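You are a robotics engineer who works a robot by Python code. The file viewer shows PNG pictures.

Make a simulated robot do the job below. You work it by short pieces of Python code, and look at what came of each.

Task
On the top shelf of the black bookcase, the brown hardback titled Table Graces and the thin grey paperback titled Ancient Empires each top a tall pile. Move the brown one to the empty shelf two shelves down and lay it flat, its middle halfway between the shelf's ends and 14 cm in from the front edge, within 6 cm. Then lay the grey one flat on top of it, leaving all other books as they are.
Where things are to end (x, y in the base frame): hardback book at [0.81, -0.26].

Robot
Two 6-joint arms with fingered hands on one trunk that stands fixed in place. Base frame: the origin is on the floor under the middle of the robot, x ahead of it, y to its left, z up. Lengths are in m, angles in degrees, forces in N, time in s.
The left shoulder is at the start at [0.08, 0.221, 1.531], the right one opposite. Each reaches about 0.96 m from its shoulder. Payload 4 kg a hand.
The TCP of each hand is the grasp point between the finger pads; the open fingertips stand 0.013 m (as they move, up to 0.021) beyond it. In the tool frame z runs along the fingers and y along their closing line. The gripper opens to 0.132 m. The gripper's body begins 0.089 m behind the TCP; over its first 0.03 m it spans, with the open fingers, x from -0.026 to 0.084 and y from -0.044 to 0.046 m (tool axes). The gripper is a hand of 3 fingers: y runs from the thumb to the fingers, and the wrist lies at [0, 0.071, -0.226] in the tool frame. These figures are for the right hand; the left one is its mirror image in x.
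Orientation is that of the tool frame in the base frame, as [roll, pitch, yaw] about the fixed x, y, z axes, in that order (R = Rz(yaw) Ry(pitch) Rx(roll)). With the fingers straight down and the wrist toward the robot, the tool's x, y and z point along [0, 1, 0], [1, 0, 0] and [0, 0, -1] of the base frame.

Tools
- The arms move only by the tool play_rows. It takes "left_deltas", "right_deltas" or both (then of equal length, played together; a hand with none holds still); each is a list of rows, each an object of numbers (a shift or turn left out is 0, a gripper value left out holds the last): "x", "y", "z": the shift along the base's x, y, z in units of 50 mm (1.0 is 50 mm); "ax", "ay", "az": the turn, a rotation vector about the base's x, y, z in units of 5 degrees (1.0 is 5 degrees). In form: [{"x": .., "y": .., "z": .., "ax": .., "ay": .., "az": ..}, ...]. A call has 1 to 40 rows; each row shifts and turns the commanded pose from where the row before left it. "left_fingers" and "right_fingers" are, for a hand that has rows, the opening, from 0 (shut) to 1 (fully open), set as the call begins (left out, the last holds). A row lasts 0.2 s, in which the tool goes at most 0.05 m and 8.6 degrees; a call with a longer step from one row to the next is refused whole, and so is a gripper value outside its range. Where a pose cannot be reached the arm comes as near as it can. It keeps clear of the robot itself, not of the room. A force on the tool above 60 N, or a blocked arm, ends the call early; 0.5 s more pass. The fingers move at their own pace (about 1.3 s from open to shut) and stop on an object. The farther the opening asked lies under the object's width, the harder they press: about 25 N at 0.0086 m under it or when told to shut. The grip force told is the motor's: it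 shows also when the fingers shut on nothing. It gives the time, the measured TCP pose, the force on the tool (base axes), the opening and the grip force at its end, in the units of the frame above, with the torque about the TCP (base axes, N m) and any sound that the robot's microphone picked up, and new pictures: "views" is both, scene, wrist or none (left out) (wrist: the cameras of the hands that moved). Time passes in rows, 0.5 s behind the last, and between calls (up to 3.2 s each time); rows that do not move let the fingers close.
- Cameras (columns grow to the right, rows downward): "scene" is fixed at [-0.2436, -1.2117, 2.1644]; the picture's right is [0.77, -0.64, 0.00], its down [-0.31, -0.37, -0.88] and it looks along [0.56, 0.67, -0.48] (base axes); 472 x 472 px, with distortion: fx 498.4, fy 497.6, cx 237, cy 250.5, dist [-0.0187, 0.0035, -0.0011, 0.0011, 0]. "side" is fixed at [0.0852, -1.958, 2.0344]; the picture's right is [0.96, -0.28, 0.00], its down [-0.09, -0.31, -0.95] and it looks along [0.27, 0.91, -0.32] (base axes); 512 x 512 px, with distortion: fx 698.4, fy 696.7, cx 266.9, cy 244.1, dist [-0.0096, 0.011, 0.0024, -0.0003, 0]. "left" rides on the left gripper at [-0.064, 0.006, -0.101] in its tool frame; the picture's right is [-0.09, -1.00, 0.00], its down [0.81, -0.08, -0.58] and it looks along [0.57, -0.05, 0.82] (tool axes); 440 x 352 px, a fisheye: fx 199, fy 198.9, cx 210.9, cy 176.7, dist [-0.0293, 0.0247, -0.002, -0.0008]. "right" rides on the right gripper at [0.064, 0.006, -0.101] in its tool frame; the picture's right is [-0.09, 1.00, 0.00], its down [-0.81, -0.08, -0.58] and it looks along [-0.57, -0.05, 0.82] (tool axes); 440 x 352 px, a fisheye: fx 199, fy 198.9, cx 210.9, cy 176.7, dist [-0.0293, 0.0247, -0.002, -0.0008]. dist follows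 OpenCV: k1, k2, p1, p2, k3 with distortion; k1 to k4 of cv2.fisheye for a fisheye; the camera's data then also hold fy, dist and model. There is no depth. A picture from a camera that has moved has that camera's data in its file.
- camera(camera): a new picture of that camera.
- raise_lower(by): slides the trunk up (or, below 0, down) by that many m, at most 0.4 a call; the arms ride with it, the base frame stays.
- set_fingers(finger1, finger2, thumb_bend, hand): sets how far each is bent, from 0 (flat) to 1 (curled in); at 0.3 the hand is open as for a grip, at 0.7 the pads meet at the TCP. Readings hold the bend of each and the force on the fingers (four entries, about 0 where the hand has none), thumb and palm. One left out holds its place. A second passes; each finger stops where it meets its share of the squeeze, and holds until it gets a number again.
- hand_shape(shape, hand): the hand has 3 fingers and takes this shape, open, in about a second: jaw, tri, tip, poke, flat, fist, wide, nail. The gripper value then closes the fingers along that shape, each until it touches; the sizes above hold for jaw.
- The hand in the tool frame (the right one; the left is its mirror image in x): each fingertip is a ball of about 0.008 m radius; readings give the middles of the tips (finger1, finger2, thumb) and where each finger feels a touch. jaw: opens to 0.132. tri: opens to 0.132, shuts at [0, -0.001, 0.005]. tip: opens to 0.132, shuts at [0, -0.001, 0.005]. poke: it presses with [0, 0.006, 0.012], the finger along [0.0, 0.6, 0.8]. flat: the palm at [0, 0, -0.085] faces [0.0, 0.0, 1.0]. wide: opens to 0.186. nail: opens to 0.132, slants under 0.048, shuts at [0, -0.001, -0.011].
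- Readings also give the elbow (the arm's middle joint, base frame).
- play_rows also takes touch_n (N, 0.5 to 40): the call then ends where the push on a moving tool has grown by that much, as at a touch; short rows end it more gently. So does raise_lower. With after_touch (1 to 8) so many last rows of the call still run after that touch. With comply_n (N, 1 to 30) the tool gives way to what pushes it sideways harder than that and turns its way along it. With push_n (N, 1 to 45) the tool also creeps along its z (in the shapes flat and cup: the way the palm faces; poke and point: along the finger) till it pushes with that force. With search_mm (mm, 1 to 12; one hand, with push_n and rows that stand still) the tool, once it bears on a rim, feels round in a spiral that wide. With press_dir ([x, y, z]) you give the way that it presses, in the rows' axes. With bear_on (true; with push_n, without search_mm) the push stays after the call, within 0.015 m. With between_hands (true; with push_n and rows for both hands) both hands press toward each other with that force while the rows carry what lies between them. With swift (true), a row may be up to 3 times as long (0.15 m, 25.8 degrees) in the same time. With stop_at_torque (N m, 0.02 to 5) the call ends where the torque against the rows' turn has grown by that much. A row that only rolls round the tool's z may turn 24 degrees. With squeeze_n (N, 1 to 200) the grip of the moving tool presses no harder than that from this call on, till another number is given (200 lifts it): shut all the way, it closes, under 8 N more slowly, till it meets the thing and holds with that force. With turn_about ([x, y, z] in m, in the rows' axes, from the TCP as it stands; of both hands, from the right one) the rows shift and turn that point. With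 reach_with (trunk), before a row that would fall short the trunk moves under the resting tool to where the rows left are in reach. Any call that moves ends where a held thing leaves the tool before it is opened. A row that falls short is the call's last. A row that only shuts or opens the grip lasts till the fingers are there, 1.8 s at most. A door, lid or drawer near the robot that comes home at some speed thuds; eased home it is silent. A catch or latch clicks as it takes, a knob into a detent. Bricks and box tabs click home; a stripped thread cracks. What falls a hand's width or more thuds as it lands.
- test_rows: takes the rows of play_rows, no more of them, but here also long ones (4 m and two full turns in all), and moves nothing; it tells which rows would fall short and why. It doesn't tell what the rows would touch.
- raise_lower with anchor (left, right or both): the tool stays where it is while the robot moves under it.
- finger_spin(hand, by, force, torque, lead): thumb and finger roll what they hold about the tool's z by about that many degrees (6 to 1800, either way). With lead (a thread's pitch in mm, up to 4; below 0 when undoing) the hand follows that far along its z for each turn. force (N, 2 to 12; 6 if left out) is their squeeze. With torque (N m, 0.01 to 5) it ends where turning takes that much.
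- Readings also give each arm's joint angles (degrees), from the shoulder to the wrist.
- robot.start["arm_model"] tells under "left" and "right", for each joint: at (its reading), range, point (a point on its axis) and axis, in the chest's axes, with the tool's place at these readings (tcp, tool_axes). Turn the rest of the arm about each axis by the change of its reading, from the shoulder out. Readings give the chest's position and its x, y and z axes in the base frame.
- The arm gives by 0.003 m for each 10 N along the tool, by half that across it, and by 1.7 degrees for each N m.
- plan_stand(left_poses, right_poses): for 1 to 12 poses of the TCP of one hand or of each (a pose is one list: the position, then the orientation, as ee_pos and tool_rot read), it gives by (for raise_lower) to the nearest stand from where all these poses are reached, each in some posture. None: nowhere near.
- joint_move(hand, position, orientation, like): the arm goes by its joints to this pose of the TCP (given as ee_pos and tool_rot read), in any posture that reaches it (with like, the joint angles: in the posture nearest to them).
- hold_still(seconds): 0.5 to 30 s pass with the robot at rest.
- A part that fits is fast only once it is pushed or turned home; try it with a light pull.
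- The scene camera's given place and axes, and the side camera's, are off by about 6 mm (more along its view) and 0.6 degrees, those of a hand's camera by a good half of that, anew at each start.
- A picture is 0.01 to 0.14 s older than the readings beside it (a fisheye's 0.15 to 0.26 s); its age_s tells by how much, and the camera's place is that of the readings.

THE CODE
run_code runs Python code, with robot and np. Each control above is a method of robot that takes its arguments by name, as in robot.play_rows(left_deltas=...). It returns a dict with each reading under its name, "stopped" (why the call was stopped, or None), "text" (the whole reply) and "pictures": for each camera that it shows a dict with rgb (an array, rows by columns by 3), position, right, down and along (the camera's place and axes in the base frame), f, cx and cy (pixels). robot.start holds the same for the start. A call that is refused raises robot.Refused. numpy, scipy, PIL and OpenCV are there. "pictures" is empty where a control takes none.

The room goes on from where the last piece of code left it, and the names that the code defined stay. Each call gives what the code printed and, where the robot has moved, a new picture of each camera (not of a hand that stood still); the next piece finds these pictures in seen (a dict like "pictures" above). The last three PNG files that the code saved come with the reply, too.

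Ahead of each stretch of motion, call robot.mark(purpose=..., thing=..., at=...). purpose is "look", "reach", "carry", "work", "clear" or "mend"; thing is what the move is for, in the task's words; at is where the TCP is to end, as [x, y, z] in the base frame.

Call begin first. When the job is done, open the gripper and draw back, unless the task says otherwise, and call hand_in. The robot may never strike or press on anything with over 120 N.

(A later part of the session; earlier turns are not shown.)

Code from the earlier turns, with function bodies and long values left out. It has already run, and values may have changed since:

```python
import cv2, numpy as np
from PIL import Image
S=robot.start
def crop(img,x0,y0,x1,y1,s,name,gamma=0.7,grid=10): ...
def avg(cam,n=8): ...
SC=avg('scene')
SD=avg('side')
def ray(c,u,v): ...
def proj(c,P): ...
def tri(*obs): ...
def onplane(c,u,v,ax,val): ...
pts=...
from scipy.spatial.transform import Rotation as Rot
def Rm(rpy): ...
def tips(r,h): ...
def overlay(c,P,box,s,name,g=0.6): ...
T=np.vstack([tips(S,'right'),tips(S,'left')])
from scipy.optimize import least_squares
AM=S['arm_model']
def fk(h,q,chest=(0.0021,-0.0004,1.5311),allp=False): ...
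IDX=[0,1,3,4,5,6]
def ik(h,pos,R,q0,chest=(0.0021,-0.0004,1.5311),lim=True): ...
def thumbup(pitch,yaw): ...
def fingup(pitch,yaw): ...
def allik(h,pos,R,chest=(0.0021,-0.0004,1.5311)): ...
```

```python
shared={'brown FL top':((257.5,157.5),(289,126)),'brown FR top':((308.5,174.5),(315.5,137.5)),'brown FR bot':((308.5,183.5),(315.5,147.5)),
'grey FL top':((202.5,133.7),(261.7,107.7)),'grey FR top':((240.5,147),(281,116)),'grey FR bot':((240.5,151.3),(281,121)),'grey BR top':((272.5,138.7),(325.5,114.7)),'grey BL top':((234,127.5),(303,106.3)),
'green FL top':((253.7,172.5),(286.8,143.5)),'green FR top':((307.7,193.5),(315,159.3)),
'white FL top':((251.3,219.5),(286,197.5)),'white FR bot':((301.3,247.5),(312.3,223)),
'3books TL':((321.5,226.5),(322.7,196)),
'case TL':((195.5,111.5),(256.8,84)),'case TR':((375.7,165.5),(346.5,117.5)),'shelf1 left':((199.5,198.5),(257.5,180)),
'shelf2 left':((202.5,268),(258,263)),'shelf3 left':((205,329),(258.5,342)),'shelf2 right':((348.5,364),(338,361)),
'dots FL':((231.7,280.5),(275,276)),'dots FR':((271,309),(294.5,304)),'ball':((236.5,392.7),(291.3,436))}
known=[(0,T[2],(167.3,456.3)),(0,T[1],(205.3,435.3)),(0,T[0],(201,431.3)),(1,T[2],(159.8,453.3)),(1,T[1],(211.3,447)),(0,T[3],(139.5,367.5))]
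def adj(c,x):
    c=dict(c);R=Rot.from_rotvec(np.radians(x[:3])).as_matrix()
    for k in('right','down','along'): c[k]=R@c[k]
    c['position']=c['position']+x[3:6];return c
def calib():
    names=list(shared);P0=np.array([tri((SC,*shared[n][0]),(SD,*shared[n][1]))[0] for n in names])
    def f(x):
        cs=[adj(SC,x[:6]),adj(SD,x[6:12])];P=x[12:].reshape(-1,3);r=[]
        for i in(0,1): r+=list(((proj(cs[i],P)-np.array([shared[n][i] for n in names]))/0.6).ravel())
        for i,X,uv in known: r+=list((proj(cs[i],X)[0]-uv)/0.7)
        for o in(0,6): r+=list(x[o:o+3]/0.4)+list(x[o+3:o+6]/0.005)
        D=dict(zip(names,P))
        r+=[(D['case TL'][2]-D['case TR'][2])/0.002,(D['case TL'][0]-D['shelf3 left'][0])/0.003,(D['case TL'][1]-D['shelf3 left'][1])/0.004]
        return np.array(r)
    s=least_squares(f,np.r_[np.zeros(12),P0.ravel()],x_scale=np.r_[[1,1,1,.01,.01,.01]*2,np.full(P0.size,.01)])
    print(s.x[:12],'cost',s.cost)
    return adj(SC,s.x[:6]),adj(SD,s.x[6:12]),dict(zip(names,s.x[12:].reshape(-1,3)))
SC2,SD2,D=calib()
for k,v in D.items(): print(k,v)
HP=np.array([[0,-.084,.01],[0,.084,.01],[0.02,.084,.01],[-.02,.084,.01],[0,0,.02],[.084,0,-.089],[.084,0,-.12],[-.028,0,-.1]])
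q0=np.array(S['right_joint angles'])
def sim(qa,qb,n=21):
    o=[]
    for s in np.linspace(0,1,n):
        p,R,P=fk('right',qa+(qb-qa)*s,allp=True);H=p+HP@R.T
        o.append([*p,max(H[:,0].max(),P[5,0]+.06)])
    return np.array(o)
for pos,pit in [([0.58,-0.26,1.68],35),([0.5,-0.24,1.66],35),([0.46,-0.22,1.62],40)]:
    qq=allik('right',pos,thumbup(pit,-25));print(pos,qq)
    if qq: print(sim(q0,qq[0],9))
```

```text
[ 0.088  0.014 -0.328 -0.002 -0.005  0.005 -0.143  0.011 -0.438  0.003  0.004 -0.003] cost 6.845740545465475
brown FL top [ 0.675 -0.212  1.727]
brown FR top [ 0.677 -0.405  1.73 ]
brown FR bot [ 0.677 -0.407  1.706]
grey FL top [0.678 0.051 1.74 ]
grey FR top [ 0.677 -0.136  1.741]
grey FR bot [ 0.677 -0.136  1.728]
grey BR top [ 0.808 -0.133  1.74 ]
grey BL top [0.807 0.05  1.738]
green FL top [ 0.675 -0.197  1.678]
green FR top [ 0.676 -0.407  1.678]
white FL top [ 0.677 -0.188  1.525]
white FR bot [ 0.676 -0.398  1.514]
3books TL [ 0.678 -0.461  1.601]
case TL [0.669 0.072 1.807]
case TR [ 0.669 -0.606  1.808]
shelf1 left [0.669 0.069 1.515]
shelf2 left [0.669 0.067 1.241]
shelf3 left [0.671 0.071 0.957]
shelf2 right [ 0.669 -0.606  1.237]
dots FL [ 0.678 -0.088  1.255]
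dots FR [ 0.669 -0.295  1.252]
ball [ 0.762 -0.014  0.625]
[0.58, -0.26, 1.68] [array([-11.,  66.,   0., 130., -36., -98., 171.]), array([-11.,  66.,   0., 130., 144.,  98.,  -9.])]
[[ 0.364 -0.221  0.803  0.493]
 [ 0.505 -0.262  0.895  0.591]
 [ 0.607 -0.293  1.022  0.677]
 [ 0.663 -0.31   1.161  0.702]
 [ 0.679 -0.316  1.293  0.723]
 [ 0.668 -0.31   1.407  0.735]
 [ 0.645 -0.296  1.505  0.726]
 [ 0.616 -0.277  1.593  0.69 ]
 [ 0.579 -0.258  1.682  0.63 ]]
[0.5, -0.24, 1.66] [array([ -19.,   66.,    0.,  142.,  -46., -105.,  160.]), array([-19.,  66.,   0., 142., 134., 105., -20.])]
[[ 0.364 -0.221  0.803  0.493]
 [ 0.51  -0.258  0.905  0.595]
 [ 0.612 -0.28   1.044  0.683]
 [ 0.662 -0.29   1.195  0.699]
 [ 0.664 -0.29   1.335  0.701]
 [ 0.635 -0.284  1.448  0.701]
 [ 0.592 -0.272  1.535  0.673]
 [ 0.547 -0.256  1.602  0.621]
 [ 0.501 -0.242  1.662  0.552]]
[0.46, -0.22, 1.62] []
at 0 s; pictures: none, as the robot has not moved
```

```python
res=[]
for j1 in(-10,0,10):
  for j2 in(-35,-25,-15,-5,5):
    for j4 in(115,125,135,143):
      for j5 in (110,135):
       for j6 in(25,45):
        qb=np.array([j1,j2,0,j4,j5,j6,0.]);o=sim(q0,qb,13)
        if o[:,3].max()<0.625:
            p,R=fk('right',qb);z=R[:,2];y=R[:,1]
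            res.append((o[:,3].max(),qb,p,z,y))
print(len(res))
for r in res: print(round(r[0],3),*r[1:])
```

```text
69
0.558 [-10. -35.   0. 115. 110.  25.   0.] [ 0.397 -0.332  1.02 ] [ 0.505 -0.776 -0.378] [-0.835 -0.55   0.014]
0.57 [-10. -35.   0. 115. 110.  45.   0.] [ 0.335 -0.385  1.017] [ 0.189 -0.917 -0.35 ] [-0.957 -0.252  0.142]
0.56 [-10. -35.   0. 115. 135.  25.   0.] [ 0.38  -0.294  0.957] [ 0.413 -0.578 -0.704] [-0.878 -0.458 -0.138]
0.572 [-10. -35.   0. 115. 135.  45.   0.] [ 0.312 -0.337  0.938] [ 0.088 -0.7   -0.709] [-0.966 -0.233  0.111]
0.57 [-10. -35.   0. 125. 110.  25.   0.] [ 0.421 -0.328  1.105] [ 0.565 -0.765 -0.309] [-0.823 -0.548 -0.146]
0.581 [-10. -35.   0. 125. 110.  45.   0.] [ 0.36 -0.38  1.09] [ 0.249 -0.907 -0.34 ] [-0.967 -0.254 -0.031]
0.572 [-10. -35.   0. 125. 135.  25.   0.] [ 0.415 -0.288  1.042] [ 0.528 -0.558 -0.64 ] [-0.84  -0.452 -0.3  ]
0.582 [-10. -35.   0. 125. 135.  45.   0.] [ 0.352 -0.33   1.01 ] [ 0.209 -0.679 -0.704] [-0.97  -0.234 -0.063]
0.58 [-10. -35.   0. 135. 110.  25.   0.] [ 0.431 -0.326  1.194] [ 0.611 -0.757 -0.231] [-0.785 -0.542 -0.301]
0.589 [-10. -35.   0. 135. 110.  45.   0.] [ 0.373 -0.378  1.167] [ 0.306 -0.897 -0.32 ] [-0.947 -0.25  -0.204]
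0.58 [-10. -35.   0. 135. 135.  25.   0.] [ 0.434 -0.284  1.131] [ 0.632 -0.54  -0.557] [-0.775 -0.44  -0.453]
0.589 [-10. -35.   0. 135. 135.  45.   0.] [ 0.378 -0.326  1.088] [ 0.328 -0.658 -0.678] [-0.945 -0.229 -0.235]
0.586 [-10. -35.   0. 143. 110.  25.   0.] [ 0.427 -0.327  1.265] [ 0.638 -0.752 -0.163] [-0.735 -0.533 -0.419]
0.594 [-10. -35.   0. 143. 110.  45.   0.] [ 0.374 -0.378  1.229] [ 0.348 -0.889 -0.296] [-0.909 -0.244 -0.338]
0.586 [-10. -35.   0. 143. 135.  25.   0.] [ 0.439 -0.283  1.205] [ 0.703 -0.527 -0.478] [-0.705 -0.428 -0.565]
0.594 [-10. -35.   0. 143. 135.  45.   0.] [ 0.389 -0.324  1.153] [ 0.419 -0.642 -0.642] [-0.903 -0.222 -0.368]
0.607 [-10. -25.   0. 115. 110.  25.   0.] [ 0.481 -0.317  1.079] [ 0.565 -0.765 -0.309] [-0.823 -0.548 -0.146]
0.621 [-10. -25.   0. 115. 110.  45.   0.] [ 0.419 -0.37   1.063] [ 0.249 -0.907 -0.34 ] [-0.967 -0.254 -0.031]
0.608 [-10. -25.   0. 115. 135.  25.   0.] [ 0.474 -0.277  1.015] [ 0.528 -0.558 -0.64 ] [-0.84  -0.452 -0.3  ]
0.621 [-10. -25.   0. 115. 135.  45.   0.] [ 0.411 -0.32   0.984] [ 0.209 -0.679 -0.704] [-0.97  -0.234 -0.063]
0.613 [-10. -25.   0. 125. 110.  25.   0.] [ 0.49  -0.316  1.167] [ 0.611 -0.757 -0.231] [-0.785 -0.542 -0.301]
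0.612 [-10. -25.   0. 125. 135.  25.   0.] [ 0.494 -0.274  1.104] [ 0.632 -0.54  -0.557] [-0.775 -0.44  -0.453]
0.615 [-10. -25.   0. 135. 110.  25.   0.] [ 0.483 -0.317  1.256] [ 0.644 -0.751 -0.146] [-0.72  -0.53  -0.447]
0.614 [-10. -25.   0. 135. 135.  25.   0.] [ 0.498 -0.273  1.196] [ 0.719 -0.524 -0.456] [-0.685 -0.424 -0.592]
0.619 [-10. -25.   0. 143. 110.  25.   0.] [ 0.467 -0.32   1.325] [ 0.659 -0.749 -0.074] [-0.651 -0.518 -0.554]
0.618 [-10. -25.   0. 143. 135.  25.   0.] [ 0.49  -0.274  1.269] [ 0.776 -0.514 -0.366] [-0.597 -0.409 -0.69 ]
0.625 [-10. -25.   0. 143. 135.  45.   0.] [ 0.45  -0.313  1.209] [ 0.525 -0.623 -0.58 ] [-0.826 -0.208 -0.523]
0.563 [  0. -35.   0. 115. 110.  25.   0.] [ 0.373 -0.385  1.02 ] [ 0.363 -0.852 -0.378] [-0.918 -0.397  0.014]
0.574 [  0. -35.   0. 115. 110.  45.   0.] [ 0.302 -0.427  1.017] [ 0.027 -0.936 -0.351] [-0.986 -0.082  0.142]
0.565 [  0. -35.   0. 115. 135.  25.   0.] [ 0.362 -0.345  0.957] [ 0.306 -0.641 -0.704] [-0.944 -0.299 -0.138]
0.575 [  0. -35.   0. 115. 135.  45.   0.] [ 0.289 -0.376  0.938] [-0.035 -0.704 -0.709] [-0.992 -0.062  0.111]
0.575 [  0. -35.   0. 125. 110.  25.   0.] [ 0.398 -0.385  1.105] [ 0.423 -0.852 -0.309] [-0.906 -0.397 -0.146]
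0.586 [  0. -35.   0. 125. 110.  45.   0.] [ 0.328 -0.427  1.09 ] [ 0.088 -0.936 -0.34 ] [-0.996 -0.082 -0.031]
0.577 [  0. -35.   0. 125. 135.  25.   0.] [ 0.398 -0.345  1.042] [ 0.424 -0.641 -0.64 ] [-0.906 -0.299 -0.3  ]
0.588 [  0. -35.   0. 125. 135.  45.   0.] [ 0.329 -0.376  1.01 ] [ 0.088 -0.704 -0.704] [-0.996 -0.062 -0.063]
0.585 [  0. -35.   0. 135. 110.  25.   0.] [ 0.407 -0.385  1.194] [ 0.47  -0.852 -0.231] [-0.867 -0.397 -0.301]
0.597 [  0. -35.   0. 135. 110.  45.   0.] [ 0.341 -0.427  1.167] [ 0.145 -0.936 -0.32 ] [-0.976 -0.082 -0.204]
0.586 [  0. -35.   0. 135. 135.  25.   0.] [ 0.418 -0.345  1.131] [ 0.528 -0.641 -0.557] [-0.84  -0.299 -0.453]
0.597 [  0. -35.   0. 135. 135.  45.   0.] [ 0.355 -0.376  1.088] [ 0.209 -0.704 -0.678] [-0.97  -0.062 -0.235]
0.59 [  0. -35.   0. 143. 110.  25.   0.] [ 0.403 -0.385  1.265] [ 0.498 -0.852 -0.163] [-0.817 -0.397 -0.419]
0.601 [  0. -35.   0. 143. 110.  45.   0.] [ 0.342 -0.427  1.229] [ 0.189 -0.936 -0.297] [-0.938 -0.082 -0.338]
0.59 [  0. -35.   0. 143. 135.  25.   0.] [ 0.423 -0.345  1.205] [ 0.601 -0.641 -0.478] [-0.769 -0.299 -0.565]
0.6 [  0. -35.   0. 143. 135.  45.   0.] [ 0.367 -0.376  1.153] [ 0.302 -0.704 -0.642] [-0.928 -0.062 -0.368]
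0.615 [  0. -25.   0. 115. 110.  25.   0.] [ 0.458 -0.385  1.078] [ 0.423 -0.852 -0.309] [-0.906 -0.397 -0.146]
0.616 [  0. -25.   0. 115. 135.  25.   0.] [ 0.458 -0.345  1.015] [ 0.424 -0.641 -0.64 ] [-0.906 -0.299 -0.3  ]
0.624 [  0. -25.   0. 125. 110.  25.   0.] [ 0.467 -0.385  1.167] [ 0.47  -0.852 -0.231] [-0.867 -0.397 -0.301]
0.623 [  0. -25.   0. 125. 135.  25.   0.] [ 0.478 -0.345  1.104] [ 0.528 -0.641 -0.557] [-0.84  -0.299 -0.453]
0.624 [  0. -25.   0. 135. 110.  25.   0.] [ 0.461 -0.385  1.256] [ 0.503 -0.852 -0.146] [-0.802 -0.397 -0.447]
0.621 [  0. -25.   0. 135. 135.  25.   0.] [ 0.483 -0.345  1.196] [ 0.617 -0.641 -0.457] [-0.749 -0.299 -0.592]
0.623 [  0. -25.   0. 143. 110.  25.   0.] [ 0.444 -0.385  1.325] [ 0.519 -0.852 -0.074] [-0.732 -0.397 -0.554]
0.622 [  0. -25.   0. 143. 135.  25.   0.] [ 0.475 -0.345  1.269] [ 0.675 -0.641 -0.366] [-0.659 -0.299 -0.69 ]
0.566 [ 10. -35.   0. 115. 110.  25.   0.] [ 0.34  -0.434  1.02 ] [ 0.21  -0.902 -0.378] [-0.973 -0.232  0.014]
0.574 [ 10. -35.   0. 115. 110.  45.   0.] [ 0.263 -0.462  1.017] [-0.136 -0.927 -0.351] [-0.986  0.091  0.142]
0.568 [ 10. -35.   0. 115. 135.  25.   0.] [ 0.337 -0.392  0.957] [ 0.19  -0.684 -0.704] [-0.982 -0.13  -0.138]
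0.578 [ 10. -35.   0. 115. 135.  45.   0.] [ 0.259 -0.41   0.938] [-0.157 -0.687 -0.709] [-0.988  0.112  0.111]
0.578 [ 10. -35.   0. 125. 110.  25.   0.] [ 0.364 -0.438  1.105] [ 0.269 -0.912 -0.309] [-0.961 -0.234 -0.146]
0.59 [ 10. -35.   0. 125. 110.  45.   0.] [ 0.289 -0.467  1.09 ] [-0.076 -0.937 -0.341] [-0.995  0.092 -0.031]
0.58 [ 10. -35.   0. 125. 135.  25.   0.] [ 0.372 -0.398  1.042] [ 0.306 -0.705 -0.64 ] [-0.944 -0.137 -0.3  ]
0.593 [ 10. -35.   0. 125. 135.  45.   0.] [ 0.298 -0.417  1.01 ] [-0.035 -0.709 -0.704] [-0.992  0.112 -0.063]
0.587 [ 10. -35.   0. 135. 110.  25.   0.] [ 0.374 -0.44   1.194] [ 0.315 -0.92  -0.231] [-0.923 -0.24  -0.301]
0.601 [ 10. -35.   0. 135. 110.  45.   0.] [ 0.302 -0.469  1.167] [-0.019 -0.947 -0.32 ] [-0.975  0.089 -0.204]
0.588 [ 10. -35.   0. 135. 135.  25.   0.] [ 0.392 -0.402  1.131] [ 0.409 -0.723 -0.557] [-0.879 -0.148 -0.453]
0.602 [ 10. -35.   0. 135. 135.  45.   0.] [ 0.324 -0.421  1.088] [ 0.084 -0.73  -0.678] [-0.966  0.108 -0.235]
0.593 [ 10. -35.   0. 143. 110.  25.   0.] [ 0.37  -0.439  1.265] [ 0.342 -0.925 -0.164] [-0.873 -0.249 -0.419]
0.605 [ 10. -35.   0. 143. 110.  45.   0.] [ 0.302 -0.469  1.229] [ 0.023 -0.955 -0.297] [-0.938  0.082 -0.338]
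0.593 [ 10. -35.   0. 143. 135.  25.   0.] [ 0.396 -0.402  1.204] [ 0.48  -0.735 -0.478] [-0.809 -0.161 -0.566]
0.604 [ 10. -35.   0. 143. 135.  45.   0.] [ 0.336 -0.423  1.153] [ 0.175 -0.746 -0.643] [-0.924  0.101 -0.368]
0.619 [ 10. -25.   0. 115. 110.  25.   0.] [ 0.424 -0.448  1.078] [ 0.269 -0.912 -0.309] [-0.961 -0.234 -0.146]
0.621 [ 10. -25.   0. 115. 135.  25.   0.] [ 0.431 -0.408  1.015] [ 0.306 -0.705 -0.64 ] [-0.944 -0.137 -0.3  ]
at 0 s; pictures: none, as the robot has not moved
```

```python
from scipy.spatial.transform import Slerp
from scipy.interpolate import PchipInterpolator
last=S
def pose(r=None,h='right'):
    r=r or last;return np.array(r[h+'_ee_pos']),Rm(r[h+'_tool_rot'])
def rpy(R): return Rot.from_matrix(R).as_euler('xyz',degrees=True)
def to_rows(Ps,Rs):
    rows=[]
    for i in range(1,len(Ps)):
        d=(Ps[i]-Ps[i-1])/0.05;w=np.degrees(Rot.from_matrix(Rs[i]@Rs[i-1].T).as_rotvec())/5
        rows.append(dict(zip(('x','y','z','ax','ay','az'),map(float,[*d,*w]))))
    return rows
def retime(Ps,Rs,v=0.04,w=7.0,ramp=2.5):
    Ps=np.array(Ps);RR=Rot.from_matrix(np.array(Rs))
    c=np.maximum(np.linalg.norm(np.diff(Ps,axis=0),axis=1)/v,np.degrees((RR[1:]*RR[:-1].inv()).magnitude())/w)+1e-9
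    s=np.r_[0,np.cumsum(c)];L=s[-1];n=int(np.ceil(L+ramp))
    k=np.arange(n)+.5;sp=np.minimum(1,np.minimum(k,n-k)/max(ramp,1e-6));u=np.r_[0,np.cumsum(sp)];u=np.clip(u/u[-1]*L,0,L)
    return np.stack([np.interp(u,s,Ps[:,i]) for i in range(3)],1),Slerp(s,RR)(u).as_matrix()
def spline(wps,start=None,off=np.zeros(3),n=200):
    # waypoints (pos of tool point `off`, R)
    p0,R0=start or pose();wps=[(p0+R0@off,R0)]+[(np.array(p,float),R) for p,R in wps]
    P=np.array([w[0] for w in wps]);RR=Rot.from_matrix(np.array([w[1] for w in wps]))
    t=np.r_[0,np.cumsum(np.maximum(np.linalg.norm(np.diff(P,axis=0),axis=1),np.degrees((RR[1:]*RR[:-1].inv()).magnitude())*0.003)+1e-6)]
    u=np.linspace(0,t[-1],n);Q=PchipInterpolator(t,P)(u)
    rv=PchipInterpolator(t,(RR*RR[0].inv()).as_rotvec())(u);Rs=(Rot.from_rotvec(rv)*RR[0]).as_matrix()
    return Q-Rs@off,Rs
def track(Ps,Rs,q=None,chest=None,show=True):
    q=np.array(last['right_joint angles'] if q is None else q);chest=chest or tuple(last['chest position']);out=[]
    for p,R in zip(Ps,Rs):
        q,e=ik('right',p,R,q,chest);out.append(q)
        if show: print(p,q.round(0),round(e,2),'xmax',round((p+HP@R.T)[:,0].max(),3))
    return out
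def rep(r):
    global last;last=r
    p,R=pose(r);print('t',r['time_s'],'stop',r['stopped'],'p',p,'z',R[:,2],'y',R[:,1]);print(' F',r['right_contact_force'],'T',r['right_wrist_torque'],'gap',r['right_finger_gap'],'grip',r['right_gripper_force'],'bend',r['right_bend'],'ff',r['right_finger forces'])
    print(' q',r['right_joint angles'],'chest',r['chest position']);print(' tips',tips(r,'right').round(4).tolist(),'tool',r['right_fingertips'])
    ex={k:v for k,v in r.items() if k not in S and k!='pictures'}
    if ex: print(ex)
TH=np.array([0,-0.075,0.004])
qB=np.array([-10,-25,0,143,135,25,0.]);pB,RB=fk('right',qB)
Rd=thumbup(40,-25);pre=np.array([0.625,-0.295,1.762])-Rd@TH
qP,e=ik('right',pre,Rd,[-11,66,0,130,144,98,-9]);print(pre,qP,e)
print(sim(qB,qP,11))
Ps,Rs=retime(*spline([([0.53,-0.275,1.5],thumbup(25,-32)),(pre,Rd)],start=(pB,RB)),v=0.03)
_=track(Ps,Rs,qB)
print(rpy(RB))
```

```text
[ 0.579 -0.273  1.707] [ -7.589  73.255   0.    124.111 146.178 104.644  -9.603] 4.89474159577455e-14
[[ 0.49  -0.274  1.269  0.548]
 [ 0.525 -0.283  1.296  0.583]
 [ 0.556 -0.289  1.328  0.614]
 [ 0.582 -0.294  1.364  0.64 ]
 [ 0.604 -0.296  1.405  0.661]
 [ 0.619 -0.295  1.45   0.675]
 [ 0.627 -0.294  1.499  0.683]
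 [ 0.628 -0.29   1.55   0.683]
 [ 0.62  -0.285  1.603  0.676]
 [ 0.604 -0.28   1.655  0.659]
 [ 0.579 -0.273  1.707  0.634]]
[ 0.49  -0.274  1.269] [-10. -25.   0. 143. 135.  25.   0.] 0.0 xmax 0.548
[ 0.491 -0.274  1.274] [-10. -25.   0. 143. 134.  26.   2.] 0.0 xmax 0.548
[ 0.493 -0.274  1.289] [-11. -23.   0. 144. 130.  28.   7.] 0.0 xmax 0.549
[ 0.497 -0.275  1.315] [-13. -19.   0. 146. 126.  33.  13.] 0.0 xmax 0.55
[ 0.501 -0.275  1.343] [-14. -15.   0. 147. 123.  39.  18.] 0.26 xmax 0.551
[ 0.506 -0.275  1.371] [-16.  -9.   0. 147. 120.  45.  21.] 0.86 xmax 0.552
[ 0.511 -0.275  1.4  ] [-17.  -2.   0. 147. 119.  51.  20.] 1.29 xmax 0.554
[ 0.516 -0.275  1.429] [-18.   5.   0. 147. 119.  57.  18.] 1.54 xmax 0.557
[ 0.522 -0.275  1.457] [-18.  13.   0. 147. 121.  62.  15.] 1.57 xmax 0.561
[ 0.527 -0.275  1.486] [-17.  20.   0. 147. 124.  67.  10.] 1.4 xmax 0.565
[ 0.533 -0.275  1.514] [-16.  27.   0. 147. 128.  72.   5.] 1.04 xmax 0.571
[ 0.539 -0.275  1.543] [-15.  33.   0. 147. 132.  77.   1.] 0.41 xmax 0.577
[ 0.545 -0.275  1.571] [-14.  40.   0. 146. 135.  82.  -2.] 0.0 xmax 0.585
[ 0.552 -0.275  1.6  ] [-13.  47.   0. 143. 137.  87.  -5.] 0.0 xmax 0.594
[ 0.558 -0.274  1.628] [-12.  55.   0. 139. 139.  92.  -7.] 0.0 xmax 0.603
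[ 0.565 -0.274  1.656] [-10.  61.   0. 134. 141.  97.  -8.] 0.0 xmax 0.614
[ 0.573 -0.274  1.685] [ -9.  68.   0. 129. 144. 101.  -9.] 0.0 xmax 0.625
[ 0.577 -0.273  1.701] [ -8.  72.   0. 125. 146. 104. -10.] 0.0 xmax 0.632
[ 0.579 -0.273  1.707] [ -8.  73.   0. 124. 146. 105. -10.] 0.0 xmax 0.634
[-117.945  -38.614 -105.224]
at 0 s; pictures: none, as the robot has not moved
```

```python
robot.mark(purpose='reach',thing='brown hardback Table Graces',at=[float(x) for x in pre])
r=robot.joint_move(hand='right',position=[float(x) for x in pB],orientation=[float(x) for x in rpy(RB)],like=[float(x) for x in qB]);rep(r)
qn=np.array(r['right_joint angles'])
if np.abs(qn-qB).max()<10 and not r['stopped']:
    Qs=PchipInterpolator([0,.45,.78,1],np.array([qn,[-13,18,0,143,134,68,1],[-11,52,0,140,140,93,-6],qP]))(np.linspace(0,1,100))
    F=[fk('right',q) for q in Qs];Ps=np.array([f[0] for f in F]);Rs=np.array([f[1] for f in F])
    p,R=pose();Ps+=np.outer(np.linspace(1,0,100),p-Ps[0])
    dr=Rot.from_matrix(R@Rs[0].T).as_rotvec();Rs=Rot.from_rotvec(np.outer(np.linspace(1,0,100),dr)).as_matrix()@Rs
    Ps,Rs=retime(Ps,Rs,v=0.035);rows=to_rows(Ps,Rs)
    xm=max((p+HP@R.T)[:,0].max() for p,R in zip(Ps,Rs));print(len(rows),xm)
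    t=robot.test_rows(right_deltas=rows);print(t['text'])
```

```text
t 4.5 stop None p [ 0.492 -0.274  1.27 ] z [ 0.774 -0.517 -0.366] y [-0.599 -0.41  -0.688]
 F [-0.5, 0.1, -0.1] T [-0.01, -0.05, -0.01] gap 0.132 grip 0.0 bend [0.3, 0.3, 0.3] ff [0.0, 0.0, 0.0, 0.0, 0.0, 0.1]
 q [-10.0, -25.0, 0.0, 143.2, 135.1, 25.1, -0.3] chest [0.0013, 0.0002, 1.5319]
 tips [[0.4492, -0.3162, 1.2238], [0.4533, -0.2976, 1.2086], [0.5399, -0.2457, 1.3197]] tool [[0.0119, 0.0742, 0.0057], [-0.0125, 0.0746, 0.0048], [0.0004, -0.075, 0.0044]]
16 0.6344087030087149
every row is in reach
right fingertips at the last pose, as now bent (base frame): [[0.532, -0.266, 1.647], [0.542, -0.244, 1.647], [0.623, -0.296, 1.762]]
at 4 s; pictures: scene, right, side
```

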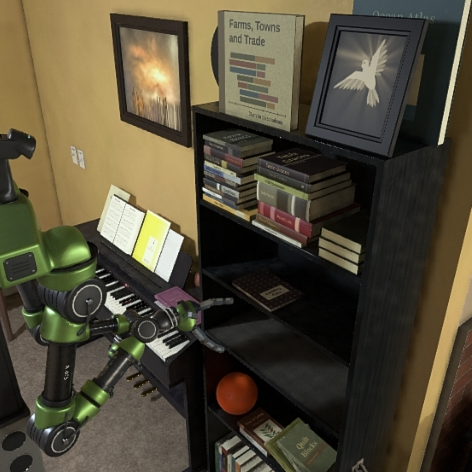

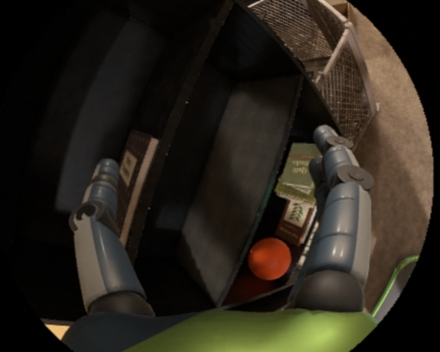

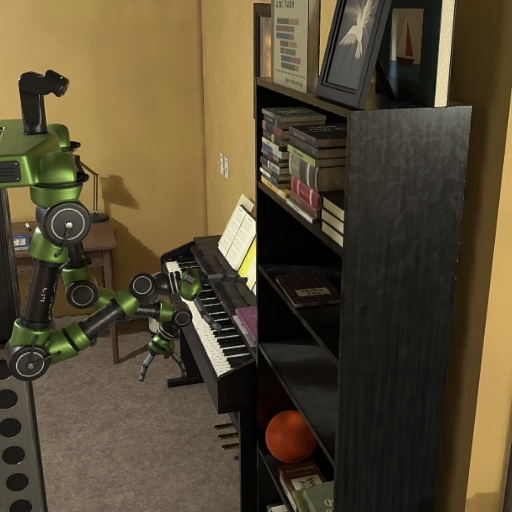

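```python
VB=dict(seen);rB=last
r=robot.play_rows(right_deltas=rows);rep(r)
W1=avg('right',4);SCa=avg('scene',4);SDa=avg('side',4);rP=r
crop(W1['rgb'],0,0,440,352,2,'a.png',0.6,20)
Tp=tips(r,'right')
overlay(SC2|{'rgb':SCa['rgb']},Tp,(150,100,320,260),6,'b.png');overlay(SD2|{'rgb':SDa['rgb']},Tp,(170,70,350,220),6,'c.png')
```

```text
t 8.1 stop None p [ 0.576 -0.272  1.707] z [ 0.694 -0.321 -0.644] y [-0.583  0.275 -0.765]
 F [-0.2, 0.4, -0.3] T [0.0, 0.01, 0.01] gap 0.132 grip 0.0 bend [0.3, 0.3, 0.3] ff [0.0, 0.0, 0.0, 0.1, 0.1, 0.1]
 q [-8.0, 73.9, 0.0, 124.9, 145.6, 105.7, -10.2] chest [0.0036, 0.0005, 1.5311]
 tips [[0.5314, -0.2637, 1.6469], [0.5408, -0.2412, 1.6473], [0.6223, -0.2939, 1.7619]] tool [[0.0119, 0.0742, 0.0057], [-0.0125, 0.0746, 0.0048], [0.0004, -0.075, 0.0044]]
{"right joints allow a turn about the tool's z of": [80.0, -20.0]}
at 8 s; pictures: scene, right, side, a.png, b.png, c.png
```

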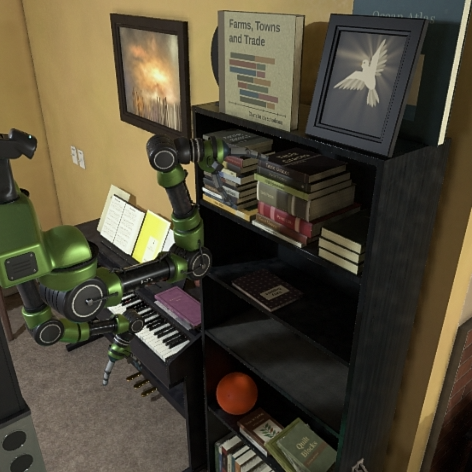

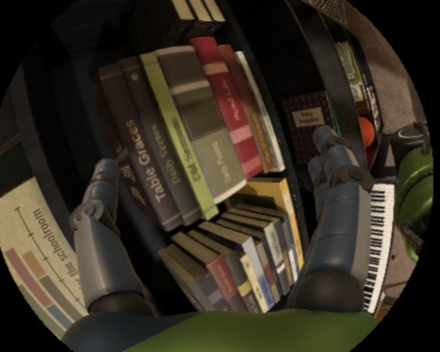

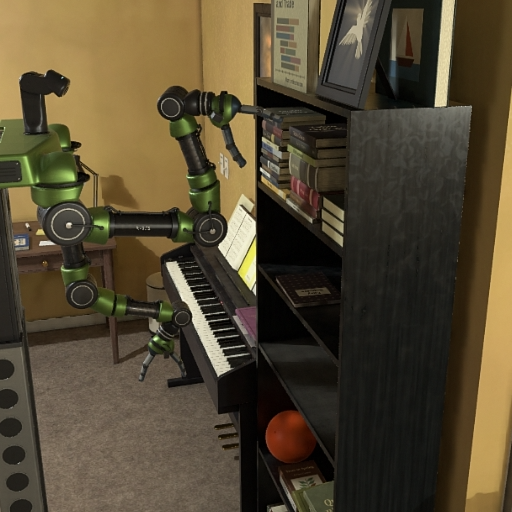

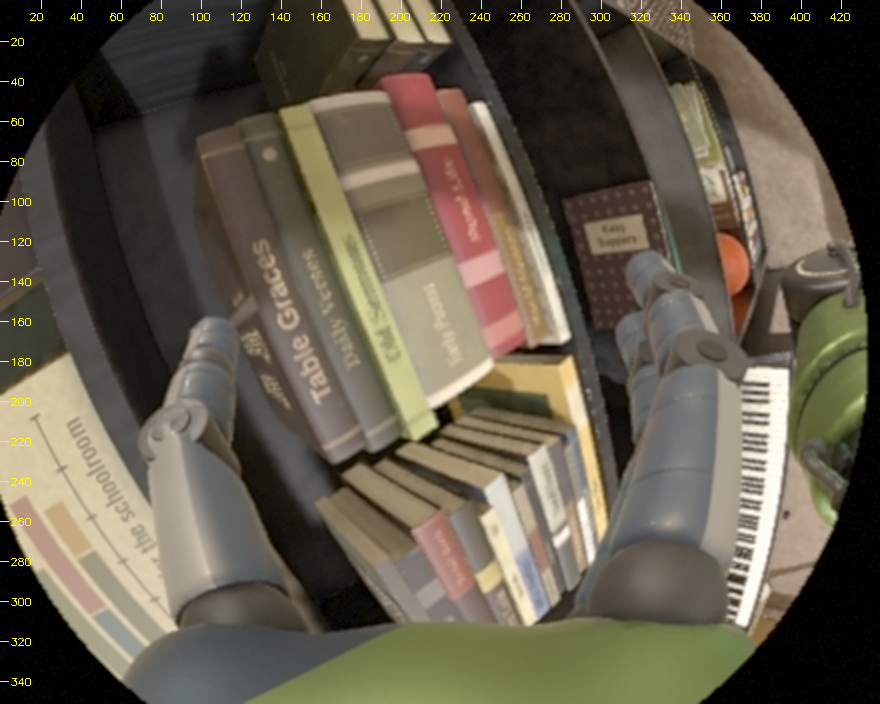

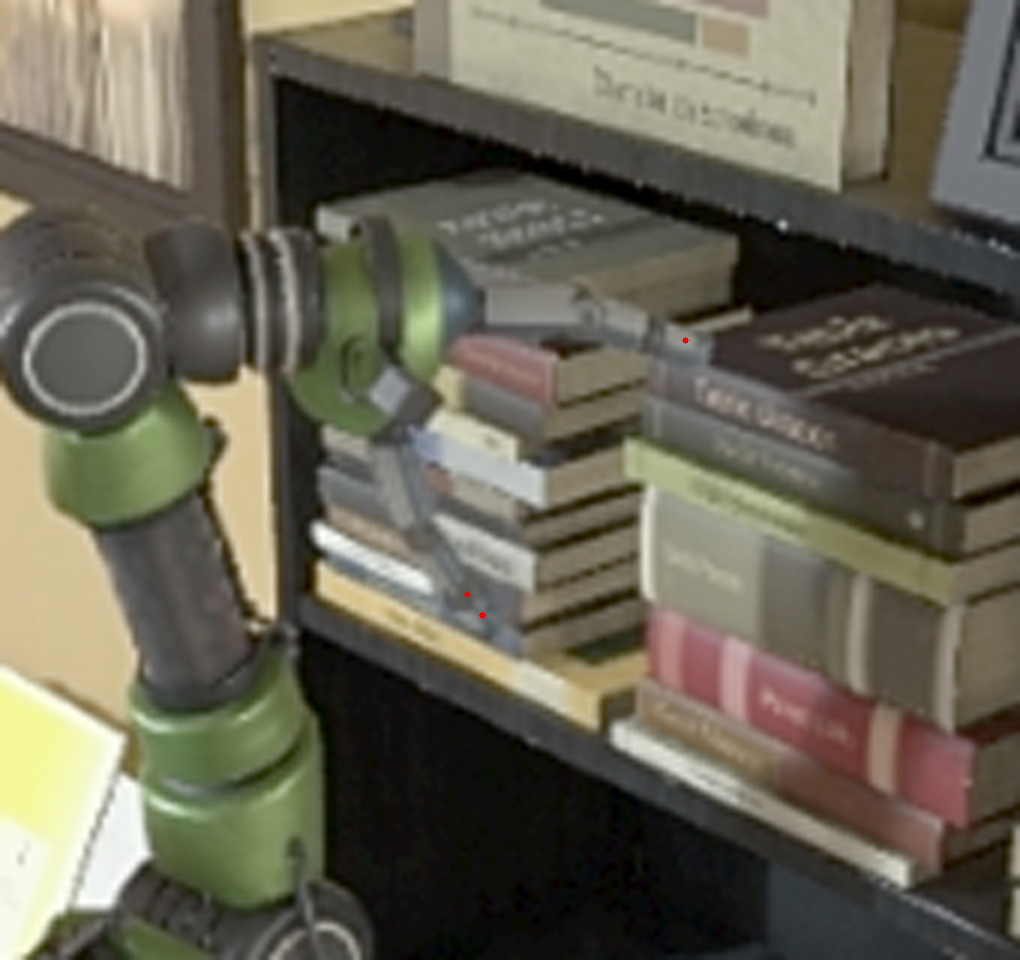

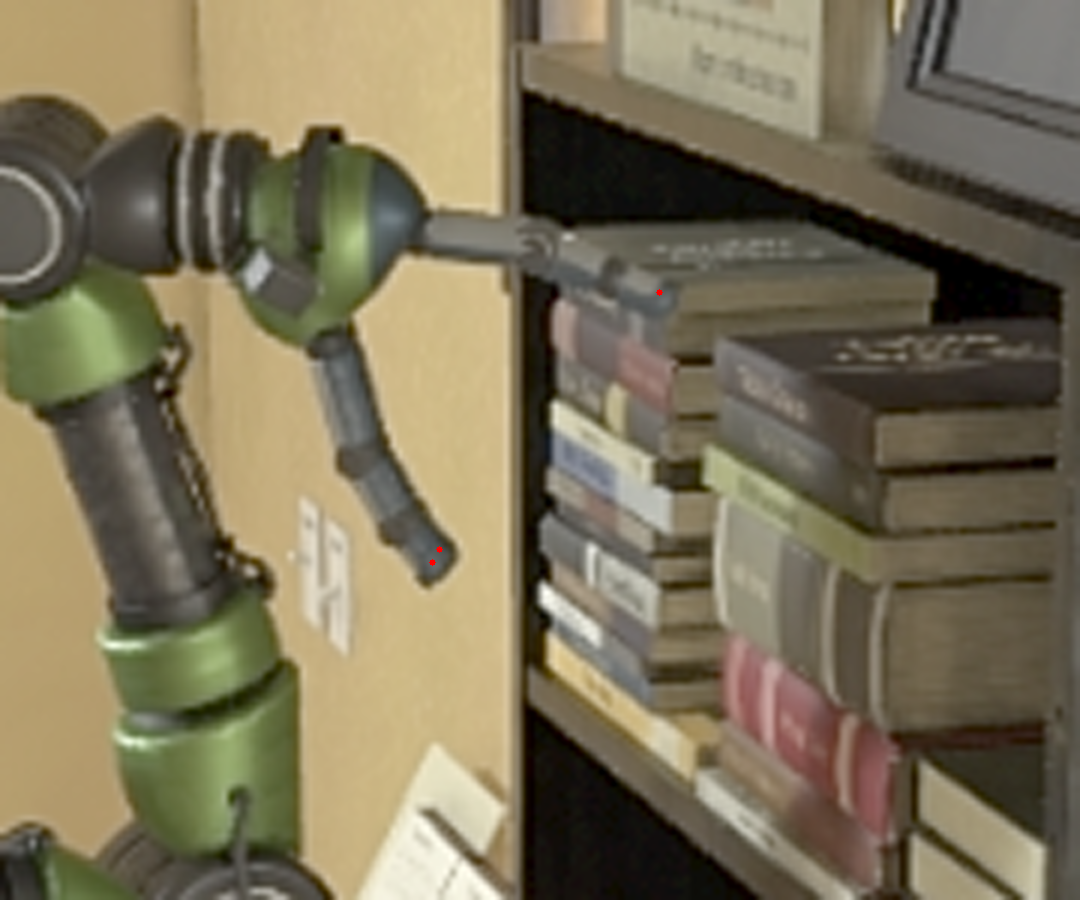

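```python
for n,uv in [('brown FR top',(98.5,67)),('brown FR bot',(118,62)),('brown FL top',(165,232)),('green FR top',(139,53.5)),('green FL top',(206,221))]:
    print(n,D[n],proj(W1,D[n]),tri((W1,*uv),(SC2,*shared[n][0]),(SD2,*shared[n][1])),'x=.677:',onplane(W1,*uv,0,.677))
print('lower book FL top',onplane(W1,183,224,0,.677), 'FR',onplane(W1,120,59,0,.677))
print('grey FR top',proj(W1,D['grey FR top']),'BR',proj(W1,D['grey BR top']))
print('BR',onplane(SC2,347.5,162.5,2,1.729),'BL',onplane(SC2,296.5,147,2,1.729))
overlay(W1,np.array([D[n] for n in D if np.linalg.norm(D[n]-W1['position'])<.4]),(60,20,320,330),3,'a.png')
print(tips(rP,'right'))
```

```text
brown FR top [ 0.677 -0.405  1.73 ] [[98.24  65.353]] (array([ 0.678, -0.403,  1.729]), [0.0004, 0.0006, 0.0003]) x=.677: [ 0.677 -0.403  1.73 ]
brown FR bot [ 0.677 -0.407  1.706] [[117.88   57.846]] (array([ 0.679, -0.404,  1.706]), [0.0013, 0.0014, 0.0009]) x=.677: [ 0.677 -0.402  1.707]
brown FL top [ 0.675 -0.212  1.727] [[167.398 226.622]] (array([ 0.677, -0.208,  1.728]), [0.0041, 0.0024, 0.0018]) x=.677: [ 0.677 -0.207  1.732]
green FR top [ 0.676 -0.407  1.678] [[140.969  52.748]] (array([ 0.677, -0.407,  1.679]), [0.0016, 0.0006, 0.001]) x=.677: [ 0.677 -0.407  1.68 ]
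green FL top [ 0.675 -0.197  1.678] [[206.849 215.547]] (array([ 0.678, -0.191,  1.678]), [0.003, 0.0022, 0.002]) x=.677: [ 0.677 -0.191  1.681]
lower book FL top [ 0.677 -0.204  1.709] FR [ 0.677 -0.405  1.704]
grey FR top [[184.947 280.059]] BR [[155.17 248.11]]
BR [ 0.83  -0.407  1.729] BL [ 0.827 -0.217  1.729]
[[ 0.531 -0.264  1.647]
 [ 0.541 -0.241  1.647]
 [ 0.622 -0.294  1.762]]
at 8 s; pictures: a.png
```

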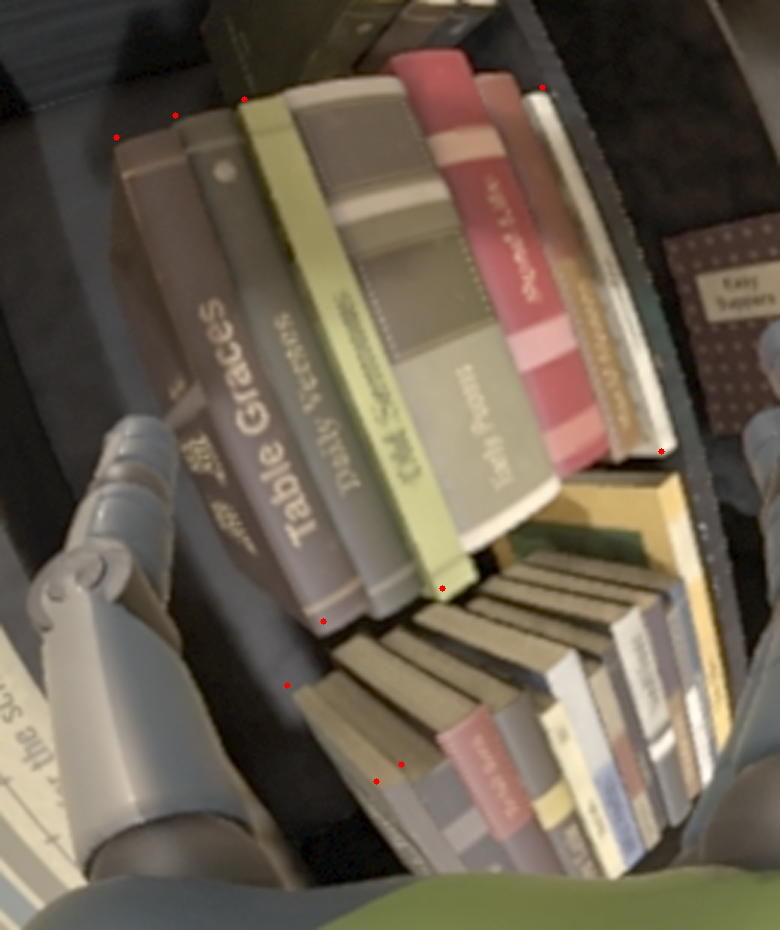

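```python
THm=np.array(last['right_fingertips'][2])
tgt=np.array([0.739,-0.305,1.738])
robot.mark(purpose='reach',thing='brown hardback Table Graces',at=[float(x) for x in tgt-Rd@THm])
def go(wps,off=np.zeros(3),v=0.035,w=6.5,ramp=2,pre_rows=0,post_rows=0,**k):
    Ps,Rs=retime(*spline(wps,off=off),v=v,w=w,ramp=ramp);rows=[{}]*pre_rows+to_rows(Ps,Rs)+[{}]*post_rows
    rows=[r_ if r_ else {'x':0.0} for r_ in rows]
    t=robot.test_rows(right_deltas=rows)
    if 'every row is in reach' not in t['text']: print(t['text']);raise RuntimeError('reach')
    r=robot.play_rows(right_deltas=rows,**k);rep(r);return r
r=go([([0.70,-0.302,1.758],Rd),([0.739,-0.305,1.748],Rd)],off=THm,v=0.025)
r=robot.play_rows(right_deltas=[{'z':-0.05}]*7,touch_n=3);rep(r)
```

```text
t 9.9 stop None p [ 0.693 -0.284  1.694] z [ 0.694 -0.324 -0.643] y [-0.583  0.272 -0.766]
 F [-0.7, 0.0, 0.5] T [0.01, -0.01, -0.02] gap 0.132 grip 0.1 bend [0.3, 0.3, 0.3] ff [0.0, 0.1, 0.1, 0.0, 0.0, 0.0]
 q [-4.0, 70.8, 0.0, 108.2, 150.9, 88.8, 0.6] chest [0.0041, 0.0004, 1.5311]
 tips [[0.6487, -0.2764, 1.6333], [0.6582, -0.2539, 1.6336], [0.7396, -0.3061, 1.7484]] tool [[0.0119, 0.0742, 0.0057], [-0.0125, 0.0746, 0.0048], [0.0004, -0.075, 0.0044]]
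{"right joints allow a turn about the tool's z of": [80.0, -10.0]}
t 12.1 stop stopped in row 7 (right hand): the force on the tool changed by as much as was asked; the commanded pose now lies on the row's line, as far along as the tool got p [ 0.693 -0.283  1.68 ] z [ 0.703 -0.328 -0.631] y [-0.572  0.267 -0.776]
 F [1.4, -0.1, 3.1] T [-0.05, -0.12, 0.01] gap 0.1321 grip 0.1 bend [0.3, 0.3, 0.24] ff [0.1, 0.0, 0.1, 0.0, 3.5, 0.0]
 q [-4.1, 68.4, 0.0, 109.9, 150.8, 87.6, 0.9] chest [0.0037, 0.0004, 1.5311]
 tips [[0.6491, -0.276, 1.6185], [0.6585, -0.2535, 1.6188], [0.7395, -0.3052, 1.7367]] tool [[0.0119, 0.0742, 0.0057], [-0.0125, 0.0746, 0.0048], [0.0002, -0.077, 0.0044]]
{'right_touch': [None, None, [-0.0014, -0.0708, 0.0078]], "right joints allow a turn about the tool's z of": [80.0, -10.0], 'stopped in row 7 (right hand)': "the force on the tool changed by as much as was asked; the commanded pose now lies on the row's line, as far along as the tool got"}
at 12 s; pictures: scene, right, side
```

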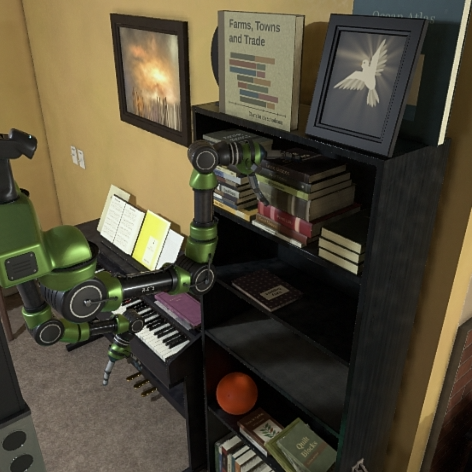

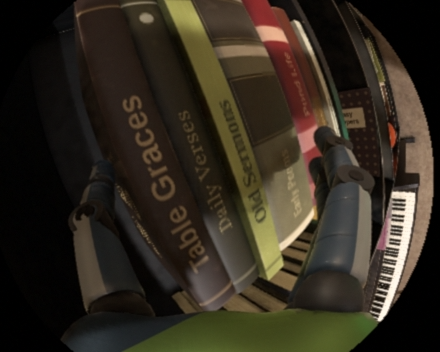

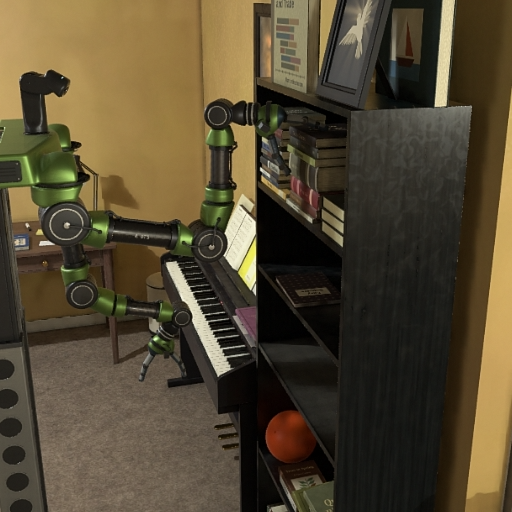

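```python
W2=seen['right'];p,R=pose()
robot.mark(purpose='work',thing='brown hardback Table Graces',at=[float(p[0]-0.052),float(p[1]),float(p[2])])
r=robot.play_rows(right_deltas=[{'x':0.}]*3+[{'x':-0.04},{'x':-0.08},{'x':-0.1},{'x':-0.1},{'x':-0.08},{'x':-0.04}],push_n=7,press_dir=[0,0,-1],bear_on=True);rep(r)
def views(box1=(230,120,380,270),box2=(240,90,360,220)):
    global Wn,SCn,SDn
    Wn=avg('right',3);SCn=SC2|{'rgb':avg('scene',3)['rgb']};SDn=SD2|{'rgb':avg('side',3)['rgb']}
    crop(Wn['rgb'],0,0,440,352,2,'a.png',0.6,20);crop(SCn['rgb'],*box1,6,'b.png',0.6,10);crop(SDn['rgb'],*box2,7,'c.png',0.6,10)
views()
```

```text
t 14.5 stop None p [ 0.671 -0.284  1.679] z [ 0.704 -0.327 -0.631] y [-0.572  0.266 -0.776]
 F [3.9, -0.9, 8.4] T [-0.22, -0.22, 0.1] gap 0.1321 grip 0.0 bend [0.3, 0.3, 0.25] ff [0.0, 0.0, 0.0, 0.0, 8.6, 0.1]
 q [-4.3, 67.7, 0.0, 114.0, 150.9, 90.5, -0.8] chest [0.004, 0.0003, 1.5315]
 tips [[0.6281, -0.2767, 1.6174], [0.6375, -0.2541, 1.6177], [0.7186, -0.3058, 1.7356]] tool [[0.0119, 0.0742, 0.0057], [-0.0125, 0.0746, 0.0048], [0.0002, -0.077, 0.0044]]
{'right_still pressing with': 7, 'right_touch': [None, None, [0.0002, -0.072, 0.0077]], "right joints allow a turn about the tool's z of": [80.0, -10.0]}
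at 15 s; pictures: scene, right, side, a.png, b.png, c.png
```

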